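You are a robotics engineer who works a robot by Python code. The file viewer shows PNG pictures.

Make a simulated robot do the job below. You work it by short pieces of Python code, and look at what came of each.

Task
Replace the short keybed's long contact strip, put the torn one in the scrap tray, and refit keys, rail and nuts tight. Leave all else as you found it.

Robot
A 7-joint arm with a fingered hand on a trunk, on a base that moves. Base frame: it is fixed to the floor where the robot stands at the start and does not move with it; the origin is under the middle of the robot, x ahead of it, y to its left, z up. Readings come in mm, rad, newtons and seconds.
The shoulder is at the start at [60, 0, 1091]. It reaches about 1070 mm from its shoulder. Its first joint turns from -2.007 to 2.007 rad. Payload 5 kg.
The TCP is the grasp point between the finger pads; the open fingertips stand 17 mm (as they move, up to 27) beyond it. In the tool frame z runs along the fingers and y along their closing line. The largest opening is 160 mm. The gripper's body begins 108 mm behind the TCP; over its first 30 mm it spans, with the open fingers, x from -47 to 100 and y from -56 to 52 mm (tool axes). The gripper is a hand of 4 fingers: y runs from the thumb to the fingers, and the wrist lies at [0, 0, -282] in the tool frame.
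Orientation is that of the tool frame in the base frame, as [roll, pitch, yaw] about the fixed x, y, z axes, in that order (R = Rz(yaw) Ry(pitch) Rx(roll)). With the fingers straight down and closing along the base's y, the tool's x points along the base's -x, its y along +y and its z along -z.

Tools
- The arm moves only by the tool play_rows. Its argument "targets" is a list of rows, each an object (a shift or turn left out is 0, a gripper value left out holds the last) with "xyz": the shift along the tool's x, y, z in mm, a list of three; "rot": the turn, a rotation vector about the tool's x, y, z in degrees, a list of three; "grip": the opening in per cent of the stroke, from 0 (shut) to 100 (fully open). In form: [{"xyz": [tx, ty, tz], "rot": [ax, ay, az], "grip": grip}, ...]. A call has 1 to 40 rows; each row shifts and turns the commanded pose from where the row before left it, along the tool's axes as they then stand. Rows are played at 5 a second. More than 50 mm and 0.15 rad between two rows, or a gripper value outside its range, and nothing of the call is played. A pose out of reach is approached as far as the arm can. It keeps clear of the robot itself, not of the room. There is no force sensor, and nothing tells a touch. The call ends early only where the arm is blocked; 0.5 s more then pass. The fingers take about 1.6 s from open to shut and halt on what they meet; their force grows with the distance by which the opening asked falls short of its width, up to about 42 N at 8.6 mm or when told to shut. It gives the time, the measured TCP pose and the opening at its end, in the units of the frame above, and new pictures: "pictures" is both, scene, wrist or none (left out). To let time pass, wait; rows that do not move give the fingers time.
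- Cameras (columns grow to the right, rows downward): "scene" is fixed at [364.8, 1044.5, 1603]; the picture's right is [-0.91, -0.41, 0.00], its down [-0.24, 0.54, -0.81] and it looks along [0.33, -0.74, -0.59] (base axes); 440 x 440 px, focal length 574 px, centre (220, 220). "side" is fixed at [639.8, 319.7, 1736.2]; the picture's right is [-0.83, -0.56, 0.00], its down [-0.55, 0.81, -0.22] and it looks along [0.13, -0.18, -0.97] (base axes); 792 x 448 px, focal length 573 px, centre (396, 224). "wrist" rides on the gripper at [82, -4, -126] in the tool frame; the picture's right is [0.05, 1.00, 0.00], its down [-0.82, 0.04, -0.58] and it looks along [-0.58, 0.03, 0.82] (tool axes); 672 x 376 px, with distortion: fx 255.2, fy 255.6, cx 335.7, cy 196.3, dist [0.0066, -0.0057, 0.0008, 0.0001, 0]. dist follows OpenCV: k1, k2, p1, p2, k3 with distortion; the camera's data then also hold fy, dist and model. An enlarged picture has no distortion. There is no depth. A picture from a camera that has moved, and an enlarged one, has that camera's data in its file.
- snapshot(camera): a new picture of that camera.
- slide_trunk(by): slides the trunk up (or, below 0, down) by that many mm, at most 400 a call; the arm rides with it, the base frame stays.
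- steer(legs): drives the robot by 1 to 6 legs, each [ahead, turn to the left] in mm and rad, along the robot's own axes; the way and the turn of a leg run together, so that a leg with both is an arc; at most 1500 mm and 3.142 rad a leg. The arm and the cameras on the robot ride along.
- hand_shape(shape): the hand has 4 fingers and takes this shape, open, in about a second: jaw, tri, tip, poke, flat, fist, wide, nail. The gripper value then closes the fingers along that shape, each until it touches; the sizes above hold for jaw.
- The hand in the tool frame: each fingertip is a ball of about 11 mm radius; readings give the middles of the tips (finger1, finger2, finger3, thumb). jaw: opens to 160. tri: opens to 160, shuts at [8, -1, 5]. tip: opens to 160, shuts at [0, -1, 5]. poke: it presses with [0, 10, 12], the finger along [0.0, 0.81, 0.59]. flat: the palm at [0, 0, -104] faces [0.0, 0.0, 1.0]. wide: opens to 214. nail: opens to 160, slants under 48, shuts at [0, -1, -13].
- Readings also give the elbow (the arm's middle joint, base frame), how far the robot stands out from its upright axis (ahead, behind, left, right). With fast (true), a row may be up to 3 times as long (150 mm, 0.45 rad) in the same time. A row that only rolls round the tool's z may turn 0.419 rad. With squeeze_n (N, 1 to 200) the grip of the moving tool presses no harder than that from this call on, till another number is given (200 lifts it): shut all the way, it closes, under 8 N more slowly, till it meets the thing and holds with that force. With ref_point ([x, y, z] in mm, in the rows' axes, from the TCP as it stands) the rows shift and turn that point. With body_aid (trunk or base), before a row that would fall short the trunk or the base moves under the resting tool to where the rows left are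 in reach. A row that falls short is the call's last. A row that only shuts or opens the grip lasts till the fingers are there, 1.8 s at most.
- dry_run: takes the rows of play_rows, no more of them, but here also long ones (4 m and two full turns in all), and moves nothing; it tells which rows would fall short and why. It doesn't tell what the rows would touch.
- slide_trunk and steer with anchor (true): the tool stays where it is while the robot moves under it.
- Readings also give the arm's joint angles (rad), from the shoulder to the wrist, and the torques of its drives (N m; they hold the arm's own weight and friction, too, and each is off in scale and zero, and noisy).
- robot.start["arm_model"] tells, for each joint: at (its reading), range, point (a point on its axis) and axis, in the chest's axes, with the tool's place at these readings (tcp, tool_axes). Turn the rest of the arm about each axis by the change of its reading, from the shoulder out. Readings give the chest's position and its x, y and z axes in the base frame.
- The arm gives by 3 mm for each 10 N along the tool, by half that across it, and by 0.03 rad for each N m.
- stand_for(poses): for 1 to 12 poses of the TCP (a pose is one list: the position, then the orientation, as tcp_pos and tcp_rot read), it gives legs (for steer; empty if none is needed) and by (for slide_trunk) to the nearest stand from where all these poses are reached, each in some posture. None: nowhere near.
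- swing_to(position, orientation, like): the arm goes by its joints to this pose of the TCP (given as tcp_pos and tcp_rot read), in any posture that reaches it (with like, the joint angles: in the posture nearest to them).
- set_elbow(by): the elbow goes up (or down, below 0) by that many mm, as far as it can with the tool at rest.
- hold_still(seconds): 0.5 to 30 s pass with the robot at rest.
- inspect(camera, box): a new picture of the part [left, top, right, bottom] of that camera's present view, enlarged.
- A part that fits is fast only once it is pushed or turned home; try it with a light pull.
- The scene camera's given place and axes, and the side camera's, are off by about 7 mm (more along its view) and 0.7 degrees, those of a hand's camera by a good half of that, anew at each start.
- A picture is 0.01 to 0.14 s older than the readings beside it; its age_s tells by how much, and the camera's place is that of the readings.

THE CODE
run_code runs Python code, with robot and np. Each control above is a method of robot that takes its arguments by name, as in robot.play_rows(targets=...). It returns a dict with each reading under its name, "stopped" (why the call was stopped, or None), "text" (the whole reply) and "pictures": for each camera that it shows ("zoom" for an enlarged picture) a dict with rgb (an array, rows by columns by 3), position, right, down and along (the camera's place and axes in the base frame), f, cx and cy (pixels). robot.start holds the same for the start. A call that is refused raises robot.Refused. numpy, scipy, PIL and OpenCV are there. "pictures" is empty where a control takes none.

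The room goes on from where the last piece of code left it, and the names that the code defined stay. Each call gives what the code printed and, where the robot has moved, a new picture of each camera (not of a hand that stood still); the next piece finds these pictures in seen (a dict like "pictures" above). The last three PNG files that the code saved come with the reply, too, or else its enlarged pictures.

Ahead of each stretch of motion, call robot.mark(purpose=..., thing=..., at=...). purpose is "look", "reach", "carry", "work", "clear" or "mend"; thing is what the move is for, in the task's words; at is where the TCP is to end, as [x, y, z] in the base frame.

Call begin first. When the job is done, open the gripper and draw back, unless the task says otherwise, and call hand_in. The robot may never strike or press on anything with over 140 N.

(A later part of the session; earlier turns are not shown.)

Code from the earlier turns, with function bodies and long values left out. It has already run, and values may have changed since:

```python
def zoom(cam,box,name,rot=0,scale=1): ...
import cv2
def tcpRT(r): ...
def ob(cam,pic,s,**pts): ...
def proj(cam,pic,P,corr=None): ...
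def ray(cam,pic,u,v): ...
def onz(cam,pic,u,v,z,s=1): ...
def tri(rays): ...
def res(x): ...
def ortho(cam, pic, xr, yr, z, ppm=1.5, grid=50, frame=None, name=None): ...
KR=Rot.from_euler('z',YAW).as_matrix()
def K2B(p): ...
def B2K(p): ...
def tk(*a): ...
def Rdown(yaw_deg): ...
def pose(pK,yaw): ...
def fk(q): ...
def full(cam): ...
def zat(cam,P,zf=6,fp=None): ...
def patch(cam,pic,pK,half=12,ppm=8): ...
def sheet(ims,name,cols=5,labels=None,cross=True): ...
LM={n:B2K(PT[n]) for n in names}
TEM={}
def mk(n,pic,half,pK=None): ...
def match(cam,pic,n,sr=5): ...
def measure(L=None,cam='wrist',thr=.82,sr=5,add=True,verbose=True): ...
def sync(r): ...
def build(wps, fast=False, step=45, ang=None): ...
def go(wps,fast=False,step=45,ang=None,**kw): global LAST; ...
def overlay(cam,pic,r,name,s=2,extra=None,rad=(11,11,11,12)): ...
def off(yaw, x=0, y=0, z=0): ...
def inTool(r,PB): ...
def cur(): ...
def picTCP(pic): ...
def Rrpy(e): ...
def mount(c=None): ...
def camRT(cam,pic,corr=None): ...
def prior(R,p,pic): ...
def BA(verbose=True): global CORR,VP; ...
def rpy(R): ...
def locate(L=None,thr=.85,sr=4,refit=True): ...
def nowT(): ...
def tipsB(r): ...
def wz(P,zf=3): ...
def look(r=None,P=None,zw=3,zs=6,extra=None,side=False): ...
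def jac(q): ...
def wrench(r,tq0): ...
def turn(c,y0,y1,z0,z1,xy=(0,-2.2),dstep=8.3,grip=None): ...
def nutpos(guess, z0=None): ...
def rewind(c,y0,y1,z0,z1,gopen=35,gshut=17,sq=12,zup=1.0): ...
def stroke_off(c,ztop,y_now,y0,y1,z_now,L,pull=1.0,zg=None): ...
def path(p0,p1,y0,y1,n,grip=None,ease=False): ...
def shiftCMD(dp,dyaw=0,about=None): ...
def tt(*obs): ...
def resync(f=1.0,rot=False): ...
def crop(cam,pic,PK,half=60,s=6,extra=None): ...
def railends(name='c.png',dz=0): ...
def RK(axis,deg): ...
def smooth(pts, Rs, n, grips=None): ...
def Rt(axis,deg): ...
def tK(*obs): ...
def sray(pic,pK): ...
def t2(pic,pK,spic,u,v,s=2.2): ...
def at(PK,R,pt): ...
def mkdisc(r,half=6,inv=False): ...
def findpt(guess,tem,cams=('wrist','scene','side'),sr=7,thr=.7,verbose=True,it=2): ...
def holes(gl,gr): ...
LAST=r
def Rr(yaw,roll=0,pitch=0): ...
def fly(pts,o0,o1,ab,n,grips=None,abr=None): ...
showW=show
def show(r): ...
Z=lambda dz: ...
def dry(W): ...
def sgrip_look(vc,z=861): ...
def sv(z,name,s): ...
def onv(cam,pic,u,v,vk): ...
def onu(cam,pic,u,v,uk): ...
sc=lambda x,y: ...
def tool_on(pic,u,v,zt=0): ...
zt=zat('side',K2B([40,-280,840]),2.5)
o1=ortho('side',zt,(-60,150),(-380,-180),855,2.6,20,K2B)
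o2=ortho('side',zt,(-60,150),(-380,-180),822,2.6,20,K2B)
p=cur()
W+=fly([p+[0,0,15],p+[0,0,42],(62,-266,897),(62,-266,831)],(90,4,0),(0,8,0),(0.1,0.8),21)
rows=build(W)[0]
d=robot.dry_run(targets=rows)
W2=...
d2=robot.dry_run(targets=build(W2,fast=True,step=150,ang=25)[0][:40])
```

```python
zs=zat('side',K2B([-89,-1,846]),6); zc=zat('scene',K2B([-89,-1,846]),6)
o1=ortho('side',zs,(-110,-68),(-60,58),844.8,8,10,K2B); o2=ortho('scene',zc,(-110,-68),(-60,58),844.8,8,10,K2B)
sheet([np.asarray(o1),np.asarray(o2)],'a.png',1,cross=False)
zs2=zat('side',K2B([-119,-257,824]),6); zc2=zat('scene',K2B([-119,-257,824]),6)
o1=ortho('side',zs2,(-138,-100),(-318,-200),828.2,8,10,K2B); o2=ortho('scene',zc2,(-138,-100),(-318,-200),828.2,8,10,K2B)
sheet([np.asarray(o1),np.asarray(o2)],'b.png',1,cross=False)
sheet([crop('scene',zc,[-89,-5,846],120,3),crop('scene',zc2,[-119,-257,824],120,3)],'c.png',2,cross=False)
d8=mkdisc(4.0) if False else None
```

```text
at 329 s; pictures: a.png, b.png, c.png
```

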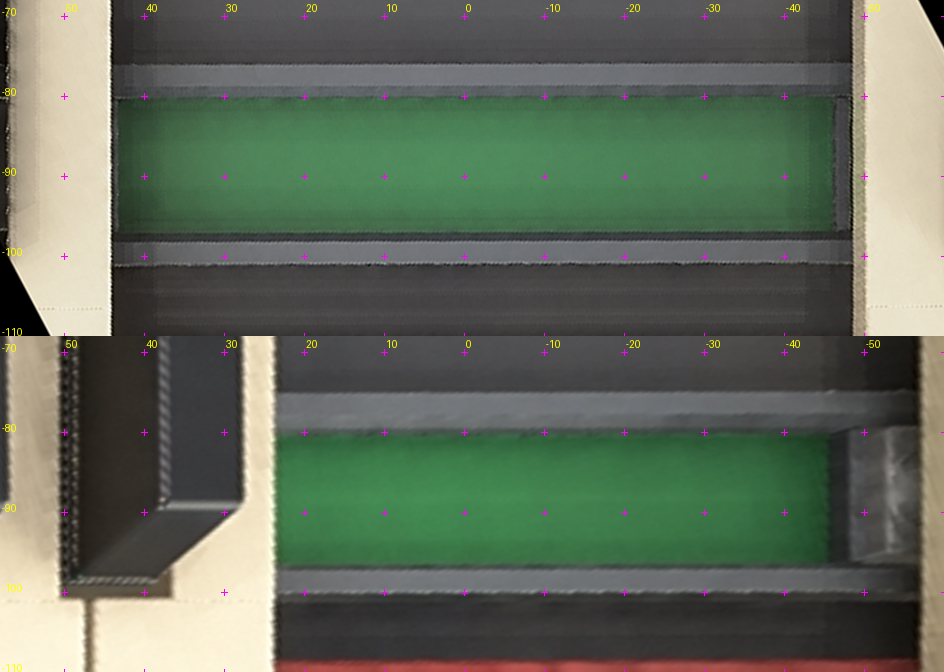

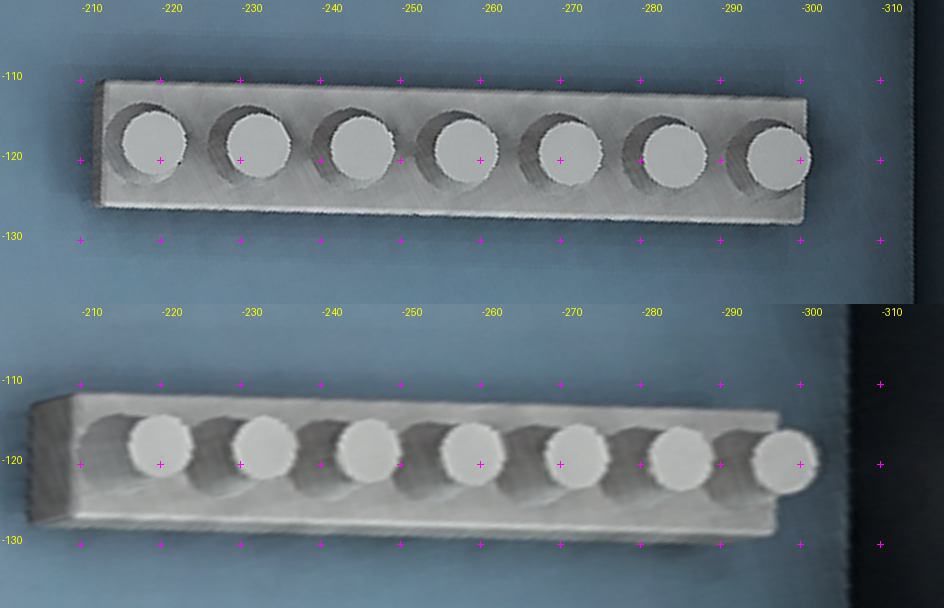

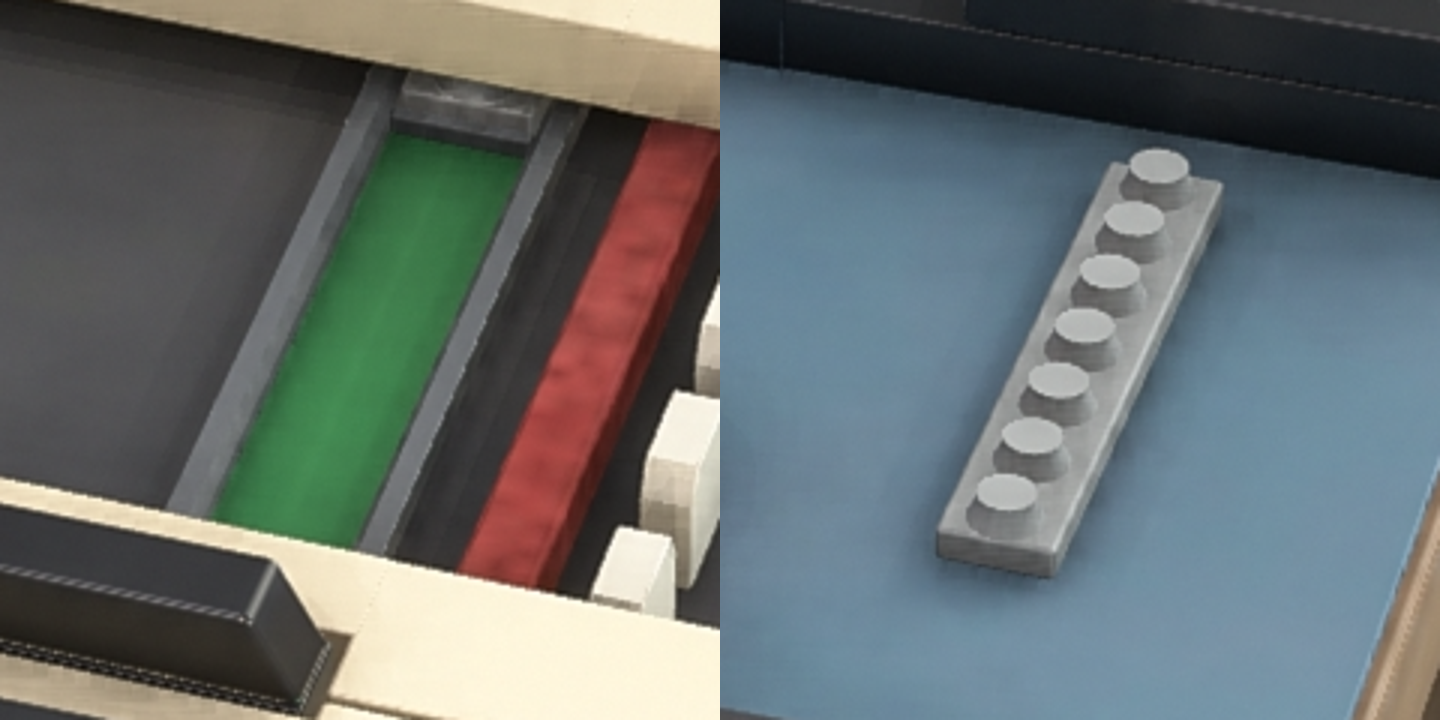

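```python
p=cur()
r=go([(p+[0,0,-3],None,None,1),(None,None,7,1)])
robot.mark(purpose='reach',thing='new contact strip',at=[float(a) for a in K2B([-118.9,-258,824.5])])
W=fly([cur(),(62,-266,884),(-118.6,-259.3,880),(-118.6,-259.3,833)],(0,8,0),(88.6,4,0),(0.2,0.85),19)
d=robot.dry_run(targets=build(W)[0]); print(d['text'][:300])
if 'every row' in d['text']:
    r=go(W)
    a,b,c=look(zw=2.6,zs=6)
    print(LAST['elbow'])
```

```text
t 330.6 K [  61.85 -264.84  826.7 ] rpy [ 8.11 -0.29  0.18] w 7.3 stop None
  q [ 1.06  0.86  0.42  1.44 -0.51  1.09 -2.03] tq [  0.96 -40.11   0.3   -8.84   0.01   0.14  -0.21] tips [[29.9, 99.5, 2.0], [-0.4, 14.2, -10.8], [-29.7, 98.1, 2.6], [0.1, -16.7, -14.5]]
  rows 2 err K [-0.15  1.16 -1.3 ] rot [ 0.11 -0.29  0.18]
every row is in reach
fingertips at the last pose, as now bent (base frame): [[603.0, -38.0, 836.0], [687.0, 0.0, 844.0], [600.0, 22.0, 836.0], [717.0, 2.0, 845.0]]
t 335.3 K [-117.79 -256.75  832.8 ] rpy [ 3.87 -0.34 88.82] w 6.9 stop None
  q [ 1.68  0.86  1.11  2.05 -1.28  1.16 -2.98] tq [  0.52 -28.08   3.97  -6.15  -0.03   0.31  -0.23] tips [[29.8, 124.8, -15.1], [-0.4, 14.2, -10.8], [-29.5, 123.6, -13.4], [0.3, -17.1, -12.9]]
  rows 21 err K [ 0.81  2.55 -0.2 ] rot [ 0.34 -0.13  0.22]
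[429.9, -157.8, 1331.2]
at 335 s; pictures: scene, wrist, side, a.png, b.png
```

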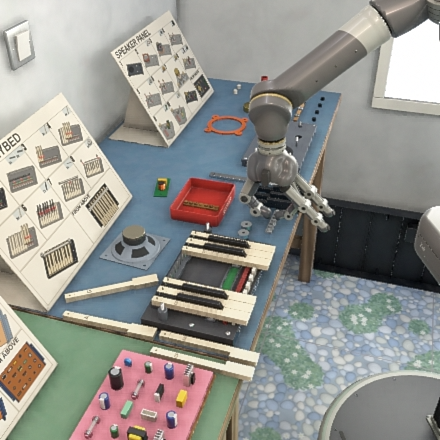

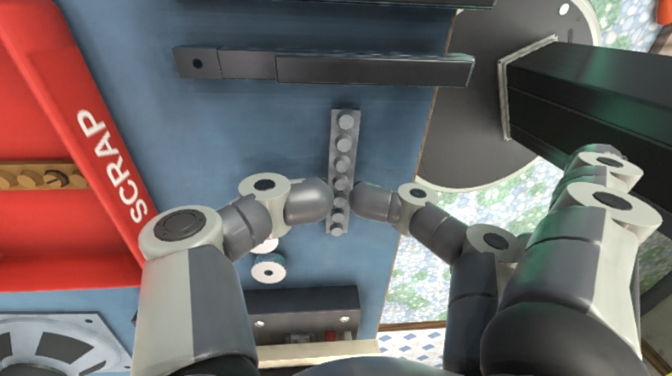

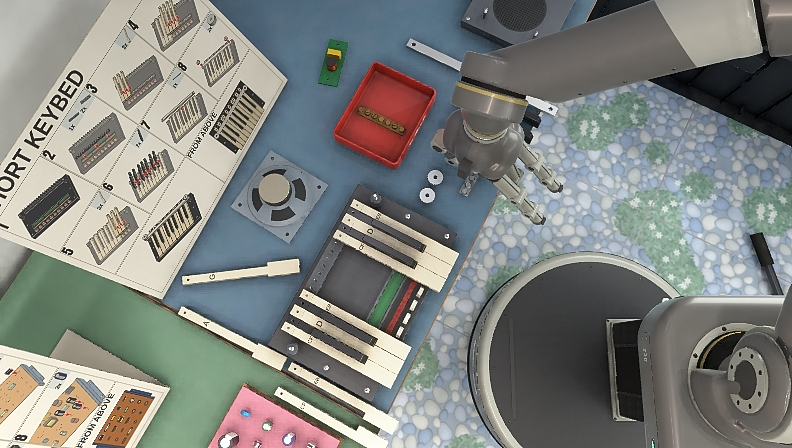

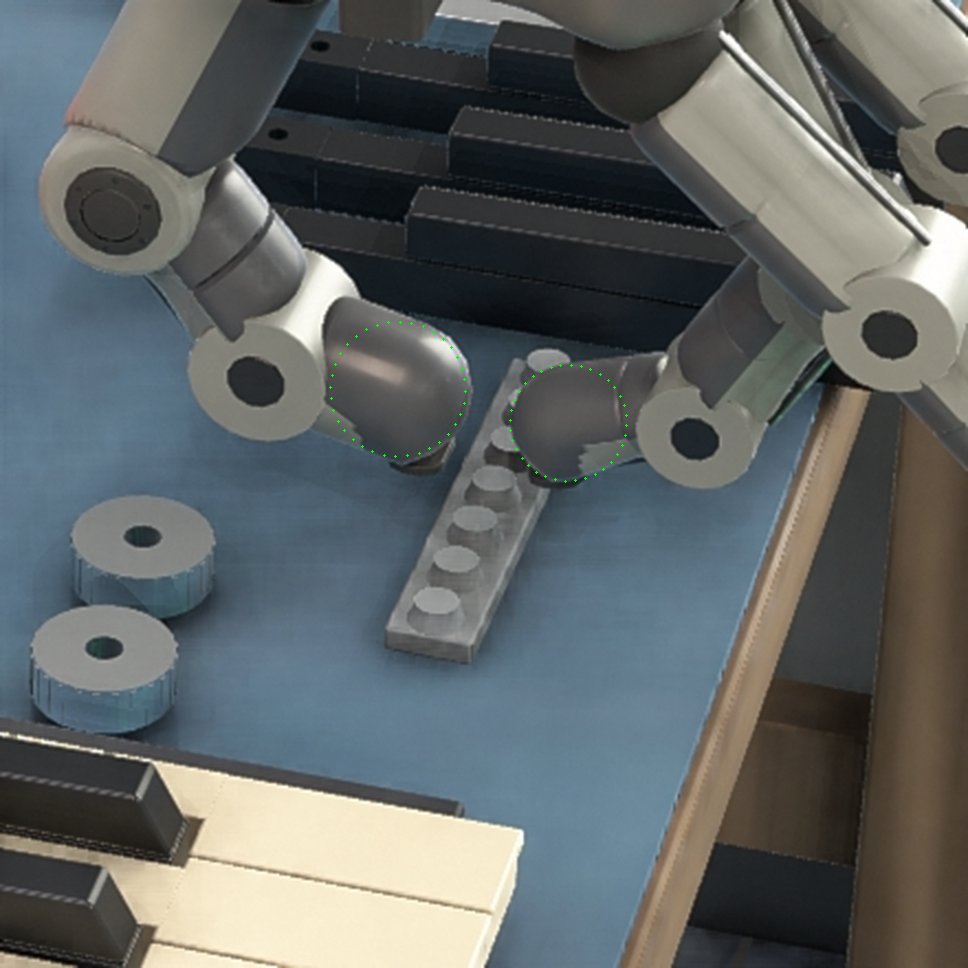

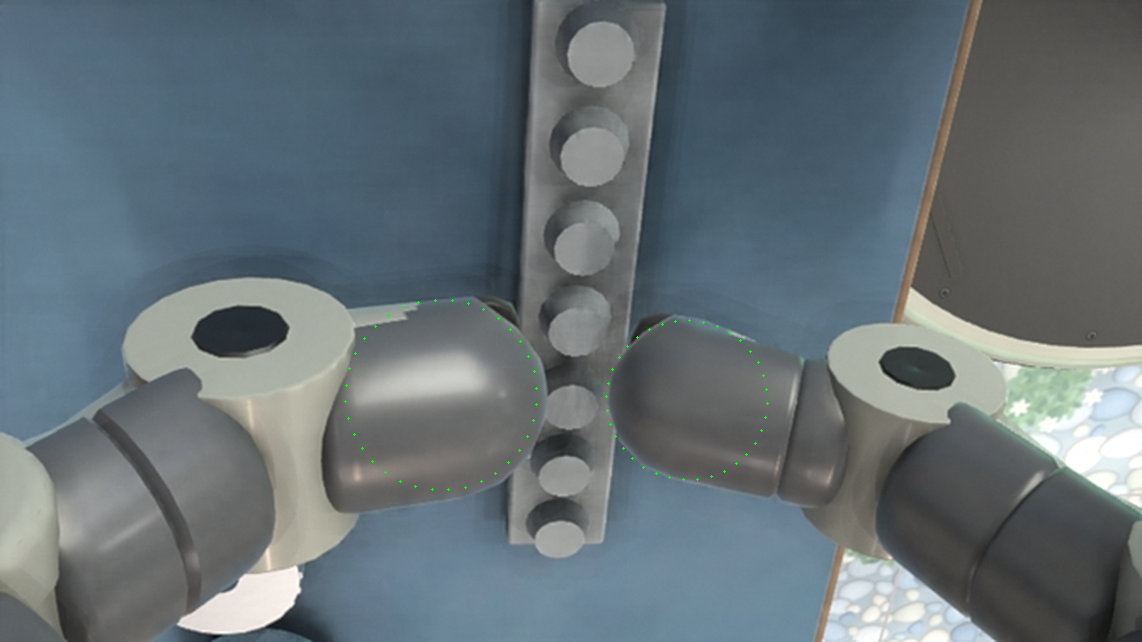

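```python
from scipy.optimize import least_squares
def domes(P0,d0=(0,1,0),ks=range(-3,4),show_=True,cam='wrist'):
    # line of dome-top centres (K frame) from one camera, spacing 13 mm
    P0=np.array(P0,float); d0=np.array(d0,float); rays=[]; ims=[]
    T=mkdisc(4.05,5,inv=True)
    for k in ks:
        g=P0+13*k*d0; pic=wz(K2B(g),6) if cam=='wrist' else zat(cam,K2B(g),6)
        LM['_n']=g; TEM['_n']=T; s,d=match(cam,pic,'_n',2.5)
        if d is not None and s>.6:
            t,dd=ray(cam,pic,*proj(cam,pic,K2B(g+d))); rays.append((k,B2K(t),KR.T@dd,s,g+d))
        im=patch(cam,pic,g+(d if d is not None else 0),7,14).copy(); cv2.circle(im,(98,98),57,(255,0,0),1); ims.append(im)
    TEM.pop('_n');LM.pop('_n')
    if show_: sheet(ims,'c.png',7,cross=True)
    def res(x):
        d=np.array([x[3],1,x[4]]); d/=np.linalg.norm(d); o=[]
        for k,t,dd,s,_ in rays:
            q=x[:3]+13*k*d-t; o+=list(q-dd*(q@dd)/(dd@dd))
        return np.array(o)
    s=least_squares(res,np.r_[P0,d0[0],d0[2]]); x=s.x
    print([(k,round(float(sc_),2),np.round(g[:2],2).tolist()) for k,_,_,sc_,g in rays])
    print('centre',x[:3],'yaw',np.degrees(-x[3]),'left end up',np.degrees(x[4]),'rms',np.sqrt((s.fun**2).mean()))
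    return x
R,p=nowT(); print(B2K(p),rpy(R))
x=domes([-118.9,-258,828.5],(0.024,1,0))
print('tool',(K2B(x[:3])-p)@R)
```

```text
[-118.58 -257.26  832.88] [ 3.9  -0.36 88.78]
[(-3, 0.87, [-120.37, -296.21]), (-2, 0.87, [-120.11, -283.11]), (-1, 0.68, [-119.74, -270.01]), (0, 0.74, [-119.47, -256.85]), (1, 0.82, [-118.95, -243.69]), (2, 0.79, [-118.71, -230.53]), (3, 0.87, [-118.42, -217.3])]
centre [-119.29 -257.42  829.38] yaw -1.5328674437145915 left end up 0.4570929989089534 rms 0.0321599574726348
tool [0.2  0.46 3.54]
at 335 s; pictures: c.png
```

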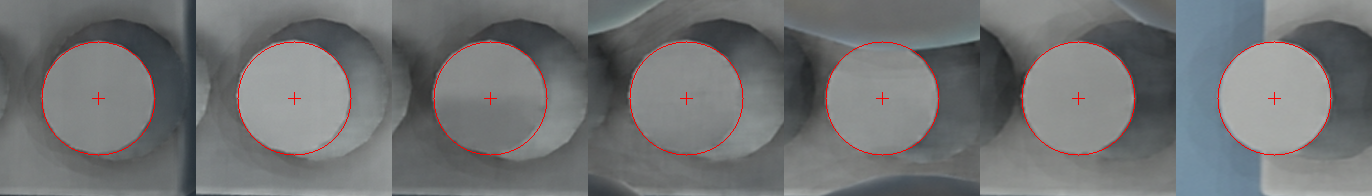

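```python
p=cur(); Rg=Rr(88.3,4,0)
W=[(p+[-0.6,-0.2,-3],Rg,4,1),(p+[-0.7,-0.2,-5.8],Rg,4,1),(p+[-0.7,-0.2,-7.6],Rg,4,1),(None,None,None,1)]
r=go(W,squeeze_n=7)
R,pp=nowT(); x=domes([-119.3,-257.4,829],(0.026,1,0),ks=(-3,-2,-1,2,3)); print('tool',(K2B(x[:3])-pp)@R)
a,b,c=look(zw=4,zs=6)
```

```text
t 336.6 K [-119.42 -257.77  825.8 ] rpy [ 3.93 -0.52 88.13] w 4.0 stop None
  q [ 1.68  0.87  1.1   2.05 -1.29  1.14 -2.96] tq [  0.79 -28.32   3.82  -5.78   0.11   0.76  -0.27] tips [[29.8, 124.1, -13.3], [-0.5, 11.3, -14.1], [-30.1, 122.0, -11.3], [-0.3, -15.4, -14.5]]
  rows 4 err K [-0.12  1.73  0.4 ] rot [ 0.51 -0.09 -0.17]
[(-3, 0.87, [-120.76, -296.63]), (-2, 0.85, [-120.48, -283.63]), (2, 0.8, [-119.01, -231.21]), (3, 0.89, [-118.71, -218.07])]
centre [-119.73 -257.54  829.09] yaw -1.6119343910497146 left end up 0.598348004242074 rms 0.01960363627203289
tool [ 0.16  0.5  -3.08]
at 337 s; pictures: scene, wrist, side, c.png, a.png, b.png
```

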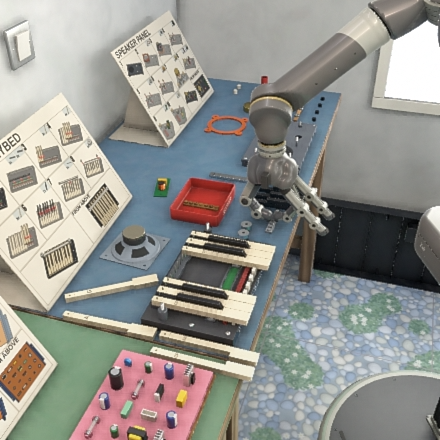

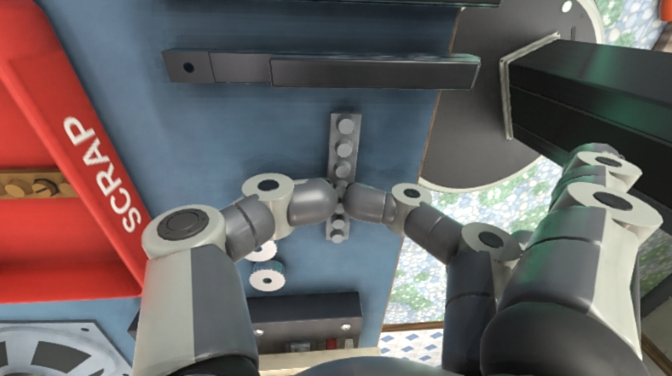

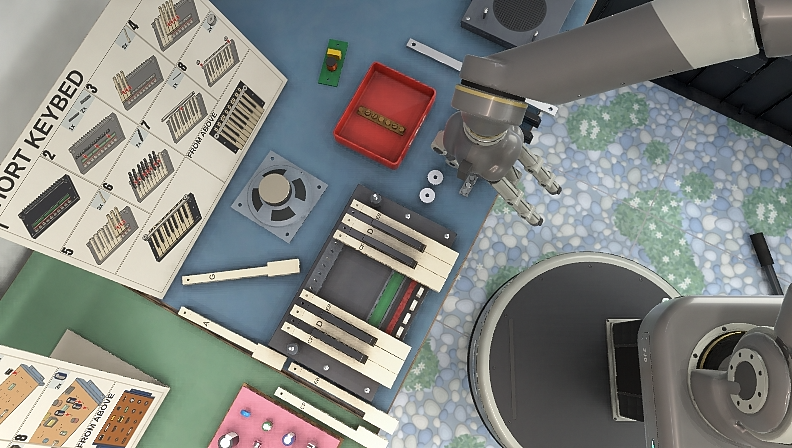

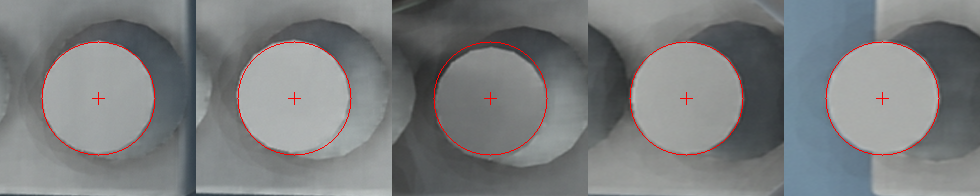

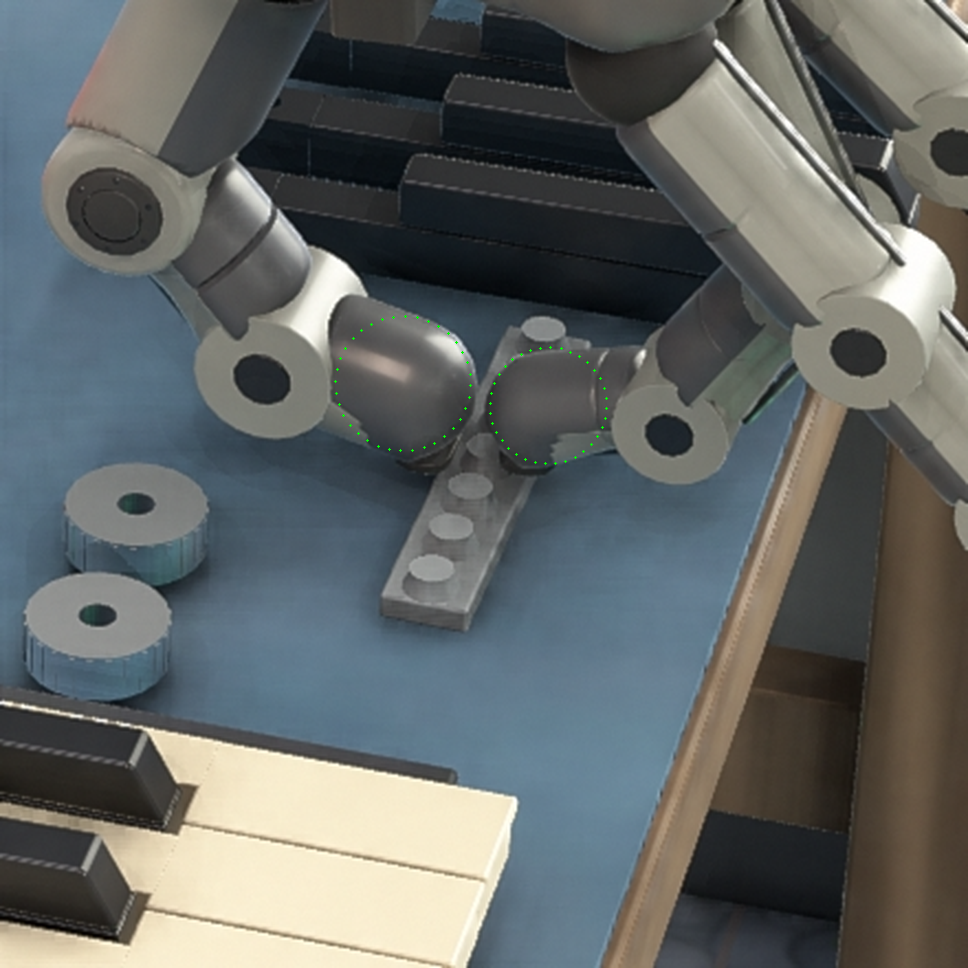

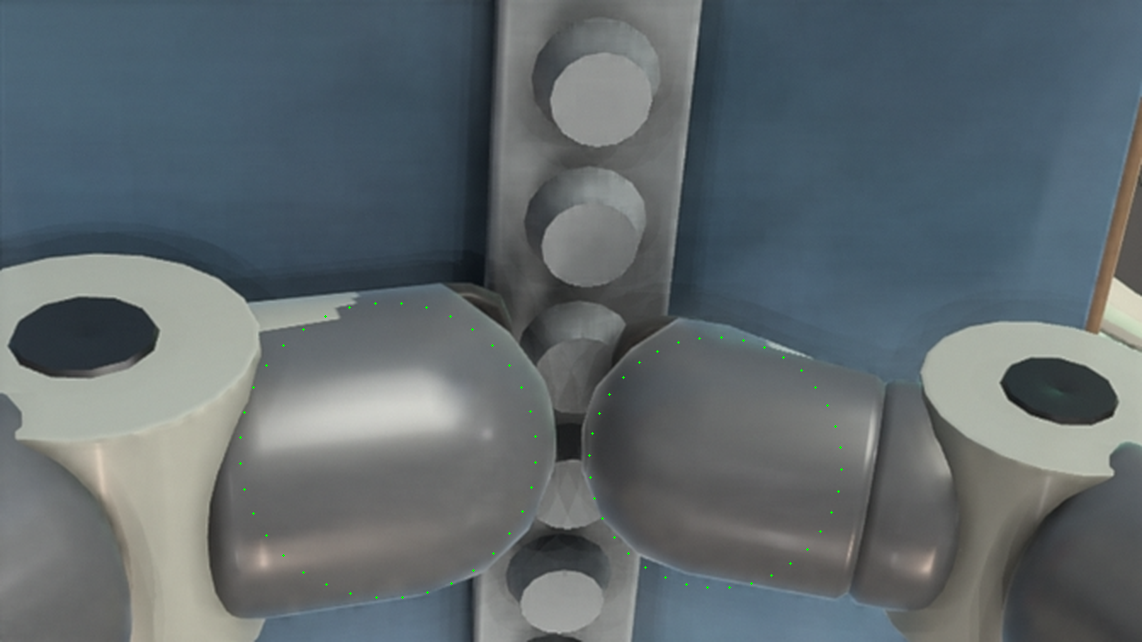

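```python
p=cur()
r=go([(p+[0,0,-0.9],None,None,1),(None,None,None,1),(None,None,0,1)],squeeze_n=7)
robot.mark(purpose='carry',thing='new contact strip',at=[float(a) for a in K2B([-88.5,-1.3,849.2])])
p=cur()
r=go([(p+[0,0,2],None,None,1),(p+[0,0,5],None,None,1),(p+[0,0,9],None,None,1)])
R,pp=nowT(); g=B2K(pp+R@[0,0.3,-3.5]); x=domes(g,(0.026,1,0),ks=(-3,-2,2,3)); print('tool',(K2B(x[:3])-pp)@R, rpy(R))
a,b,c=look(zw=2.6,zs=6)
```

```text
t 338.2 K [-119.2  -259.41  825.  ] rpy [ 3.93 -0.52 88.13] w 0.5 stop None
  q [ 1.68  0.87  1.1   2.05 -1.29  1.14 -2.96] tq [  0.73 -27.     3.4   -5.04   0.12   0.88  -0.25] tips [[30.2, 113.2, -4.7], [-0.6, 7.4, -14.1], [-30.6, 111.2, -4.1], [-0.6, -12.3, -14.7]]
  rows 3 err K [0.1  0.09 0.5 ] rot [ 0.51 -0.09 -0.17]
t 339.3 K [-120.09 -258.4   833.  ] rpy [ 3.93 -0.52 88.13] w 0.2 stop None
  q [ 1.69  0.85  1.11  2.05 -1.27  1.15 -2.97] tq [  0.21 -27.85   4.1   -6.16  -0.04   0.5   -0.31] tips [[30.3, 95.0, 5.0], [0.2, 8.5, -12.8], [-30.0, 101.6, 1.6], [-0.6, -10.4, -14.9]]
  rows 3 err K [-0.79  1.1  -0.5 ] rot [ 0.51 -0.09 -0.17]
[]
code159:21: RuntimeWarning: Mean of empty slice.
  print('centre',x[:3],'yaw',np.degrees(-x[3]),'left end up',np.degrees(x[4]),'rms',np.sqrt((s.fun**2).mean()))
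numpy/_core/_methods.py:144: RuntimeWarning: invalid value encountered in scalar divide
  ret = ret.dtype.type(ret / rcount)
centre [-119.7  -258.54  836.57] yaw -1.4896902673401404 left end up 0.0 rms nan
tool [ 0.   0.3 -3.5] [ 3.94 -0.46 88.18]
at 339 s; pictures: scene, wrist, side, c.png, a.png, b.png
```

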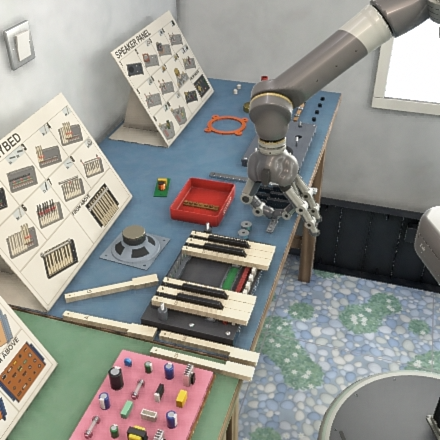

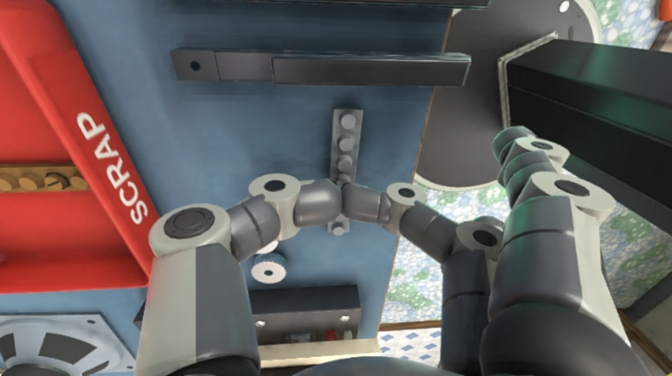

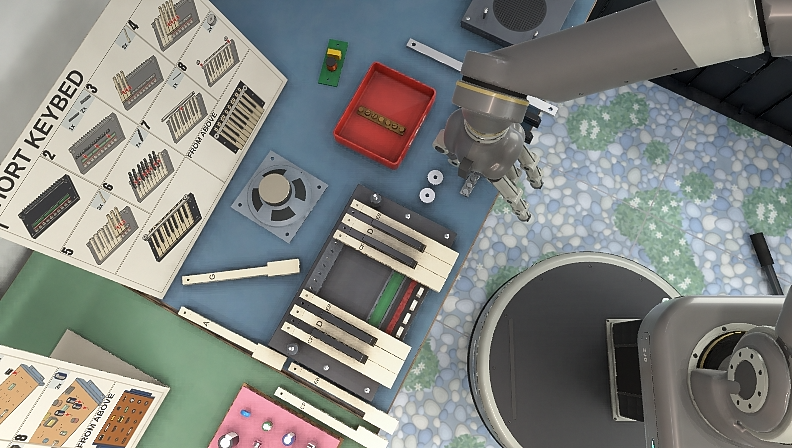

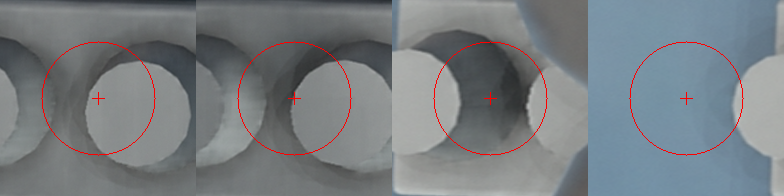

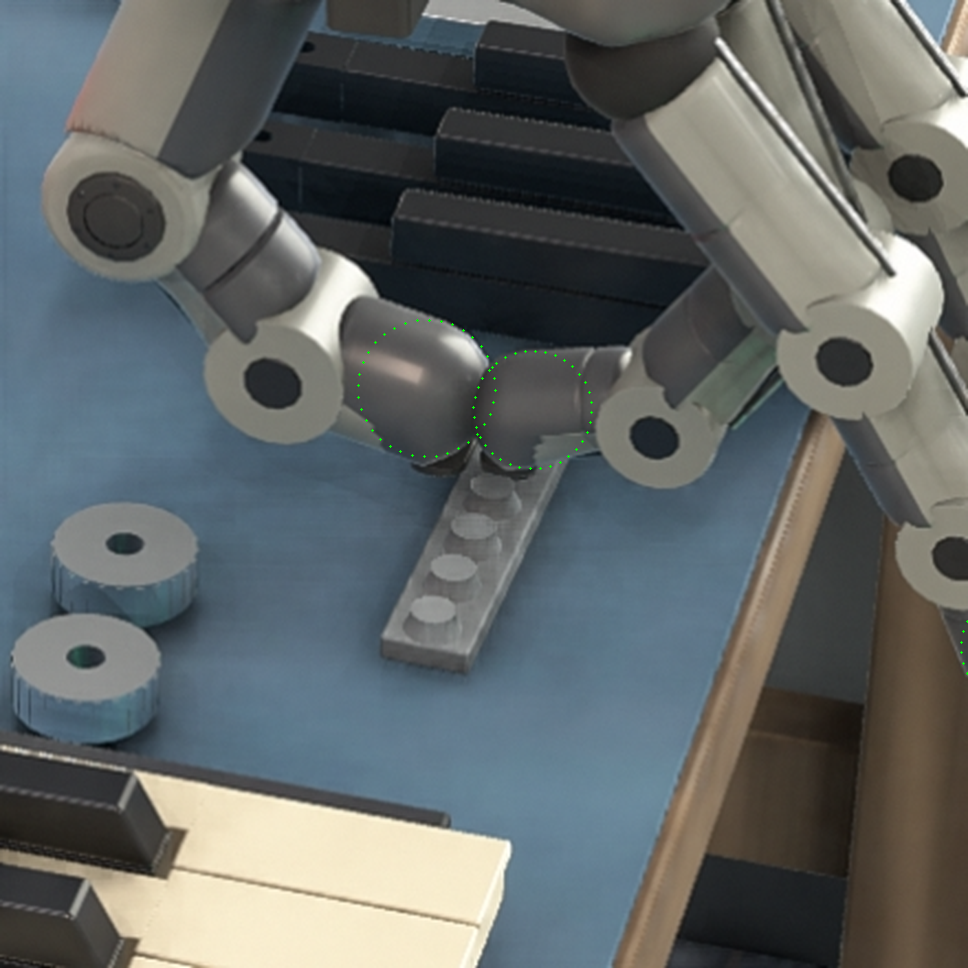

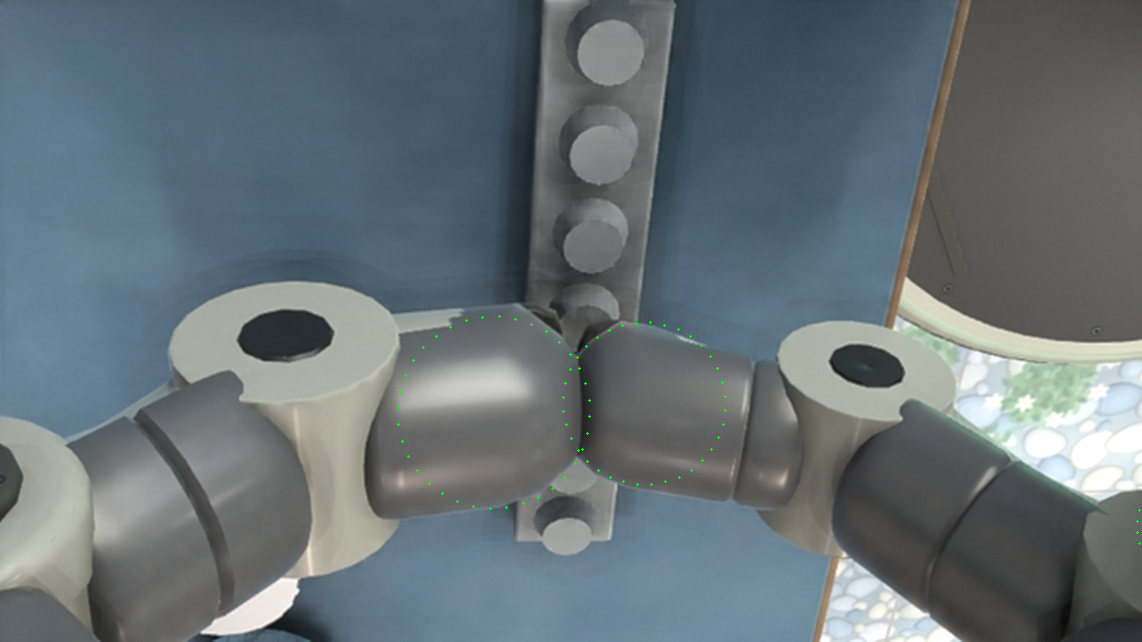

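```python
robot.mark(purpose='mend',thing='new contact strip',at=[float(a) for a in K2B([-120,-257.6,825])])
R,pp=nowT(); x=domes([-120.2,-257.6,829],(0.028,1,0),ks=(-3,-2,-1,3)); print('tool',(K2B(x[:3])-pp)@R, B2K(pp),rpy(R),cur())
```

```text
[(-3, 0.89, [-122.97, -297.77]), (-2, 0.78, [-122.57, -284.88]), (3, 0.87, [-120.23, -219.39])]
centre [-121.82 -257.9   827.46] yaw -2.2507819626825056 left end up 1.5677594322801676 rms 0.013020131965685649
tool [-0.5   1.81  5.74] [-119.65 -258.51  833.06] [ 3.94 -0.46 88.18] [-119.3 -259.5  833.5]
at 339 s; pictures: c.png
```

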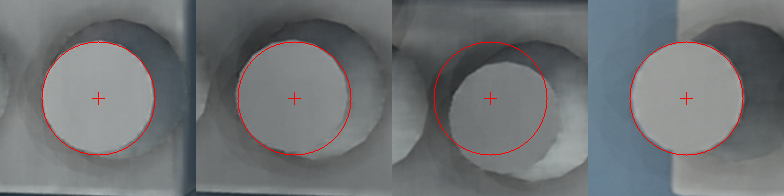

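```python
p=cur(); Rg=Rr(88.1,3,0)
W=[(None,None,7.5,1),(p+[-1.8,0,-2],Rg,7.5,1),(p+[-1.9,0,-5.5],Rg,7.5,1),(p+[-1.9,0,-8.5],Rg,7.5,1),(None,None,None,1)]
r=go(W,squeeze_n=7)
R,pp=nowT(); x=domes([-121.6,-258.2,829],(0.035,1,0),ks=(-3,-2,-1,2,3)); print('tool',(K2B(x[:3])-pp)@R)
a,b,c=look(zw=4,zs=6)
```

```text
t 340.8 K [-120.97 -258.1   825.9 ] rpy [ 2.9  -0.17 88.24] w 7.1 stop None
  q [ 1.69  0.86  1.1   2.08 -1.29  1.11 -2.94] tq [  0.51 -28.69   4.23  -5.84  -0.04   0.32  -0.19] tips [[30.3, 125.2, -15.4], [-0.7, 14.5, -11.7], [-30.2, 125.0, -15.1], [0.1, -16.3, -14.0]]
  rows 5 err K [0.23 1.4  0.9 ] rot [ 0.17 -0.11  0.14]
[(-3, 0.88, [-122.15, -297.18]), (-2, 0.84, [-121.71, -284.21]), (-1, 0.78, [-121.26, -271.22]), (2, 0.82, [-119.78, -231.94]), (3, 0.89, [-119.37, -218.9])]
centre [-120.79 -257.96  828.71] yaw -2.140110669114335 left end up 0.6153348911176721 rms 0.01900618613242159
tool [ 0.05  0.15 -3.5 ]
at 341 s; pictures: scene, wrist, side, c.png, a.png, b.png
```

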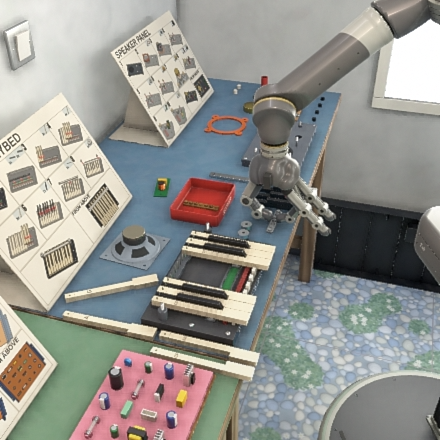

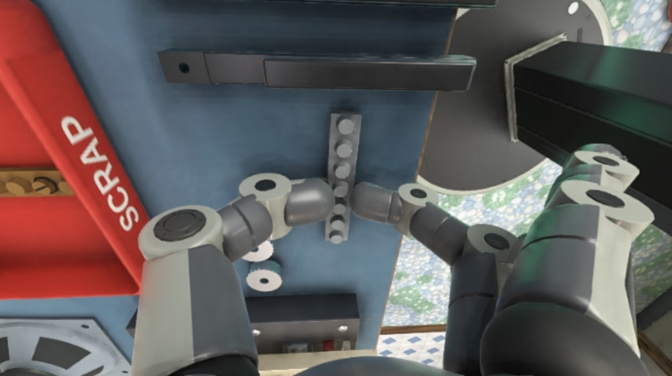

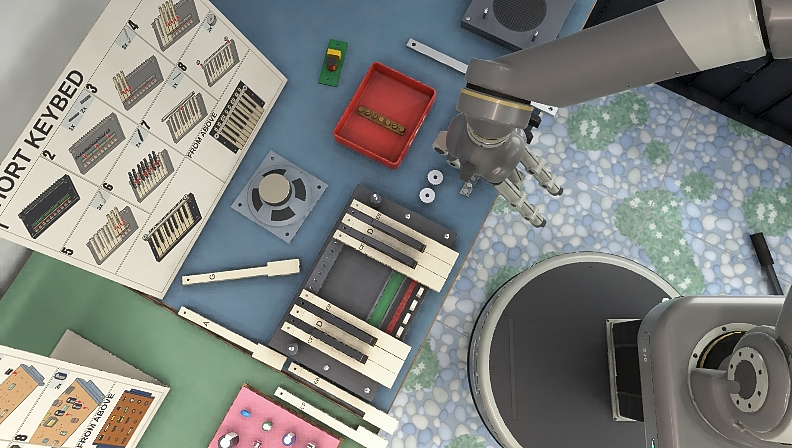

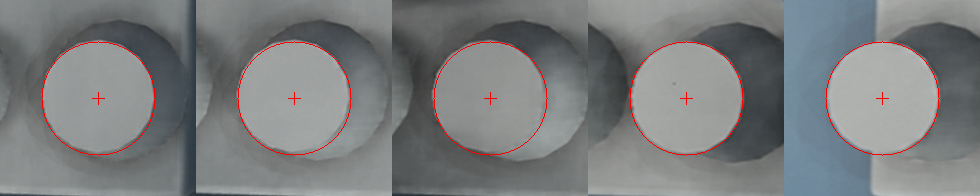

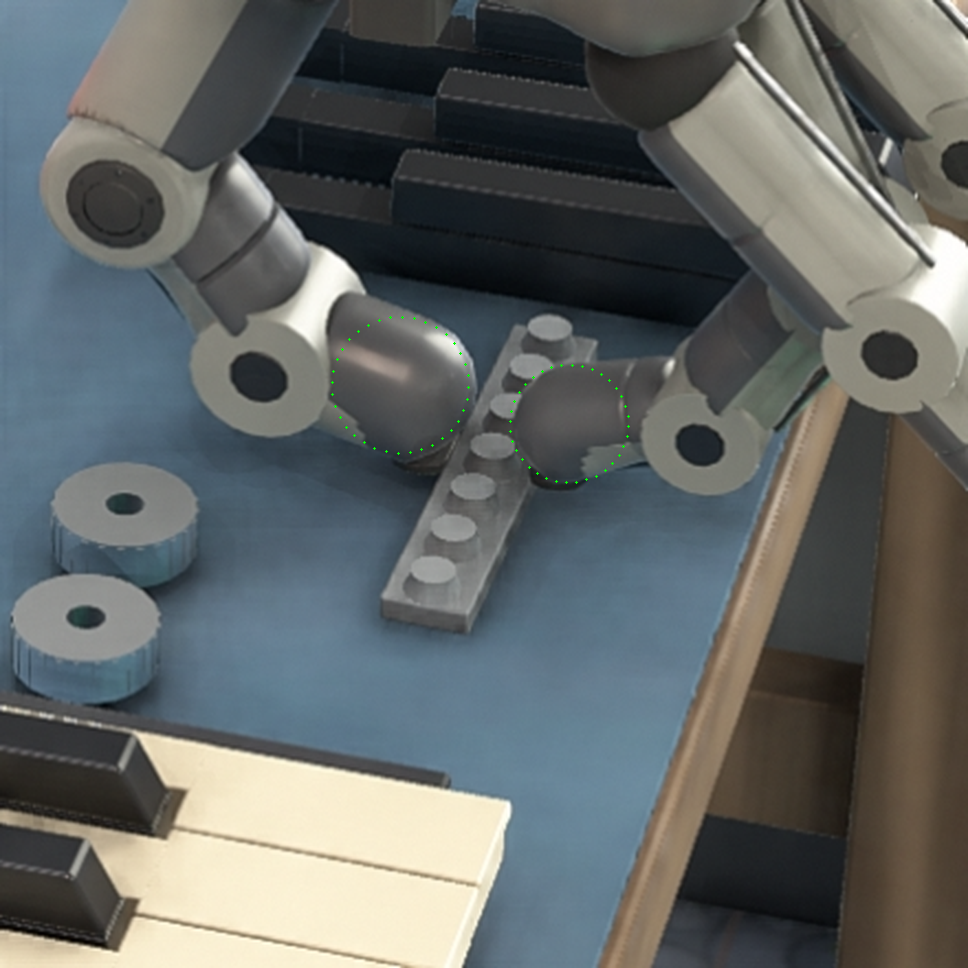

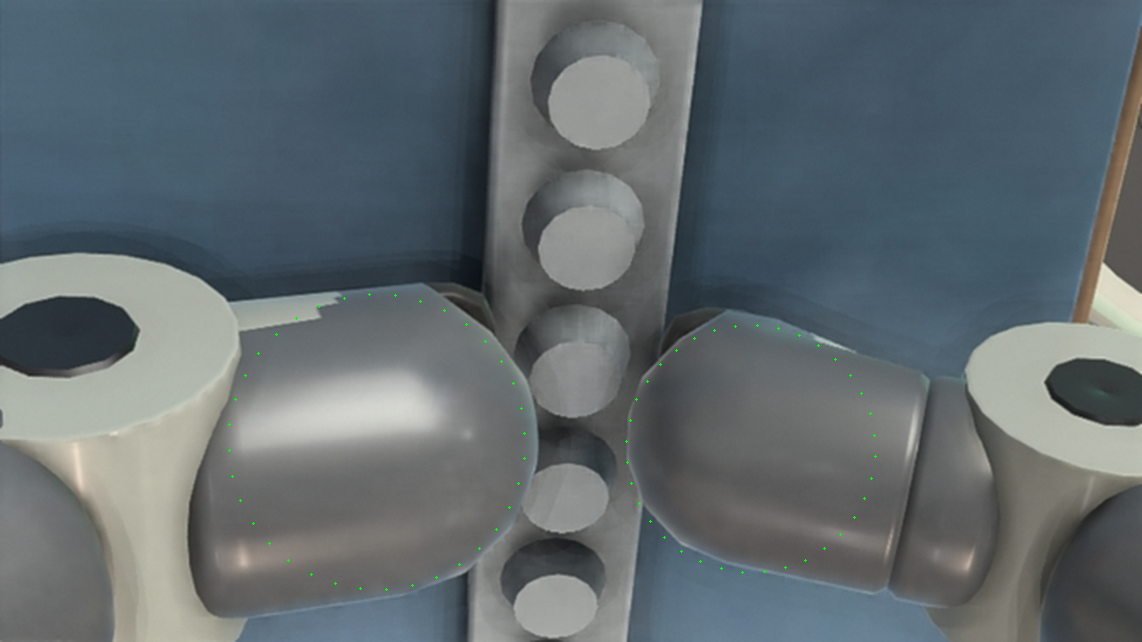

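```python
r=go([(None,None,0,1)],squeeze_n=7)
robot.mark(purpose='carry',thing='new contact strip',at=[float(a) for a in K2B([-88.5,-1.3,849.2])])
if True:
    p=cur()
    r=go([(p+[0,0,2],None,None,1),(p+[0,0,5],None,None,1),(p+[0,0,9],None,None,1)])
R,pp=nowT(); g=B2K(pp+R@[0,0.3,-3.5]); x=domes(g,(0.035,1,0),ks=(-3,-2,2,3)); print('tool',(K2B(x[:3])-pp)@R, rpy(R))
a,b,c=look(zw=2.6,zs=6)
```

```text
t 341.7 K [-121.16 -258.08  825.9 ] rpy [ 2.9  -0.17 88.13] w 1.7 stop None
  q [ 1.69  0.86  1.1   2.08 -1.29  1.11 -2.94] tq [  0.46 -27.68   4.02  -6.07  -0.11   0.12  -0.3 ] tips [[30.3, 119.6, -10.5], [0.0, 10.6, -11.6], [-30.2, 119.7, -10.3], [0.2, -13.8, -14.1]]
  rows 1 err K [0.04 1.42 0.9 ] rot [ 0.17 -0.11  0.03]
t 342.8 K [-121.14 -258.78  833.3 ] rpy [ 2.84 -0.11 88.3 ] w 1.0 stop None
  q [ 1.7   0.84  1.12  2.08 -1.27  1.12 -2.96] tq [  0.35 -27.28   4.15  -6.5   -0.07   0.52  -0.29] tips [[30.4, 107.2, 0.1], [0.0, 10.6, -11.6], [-30.1, 102.2, 1.1], [0.2, -13.8, -14.1]]
  rows 3 err K [ 0.06  0.72 -0.7 ] rot [ 0.11 -0.16  0.2 ]
[(-3, 0.8, [-122.15, -298.05]), (-2, 0.74, [-121.77, -284.99]), (2, 0.81, [-119.85, -232.66]), (3, 0.89, [-119.46, -219.56])]
centre [-120.75 -259.27  837.29] yaw -2.0238365634878805 left end up 0.1537978031709136 rms 0.02221684133328099
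tool [ 0.69 -0.27 -4.17] [ 2.91 -0.17 88.27]
at 343 s; pictures: scene, wrist, side, c.png, a.png, b.png
```

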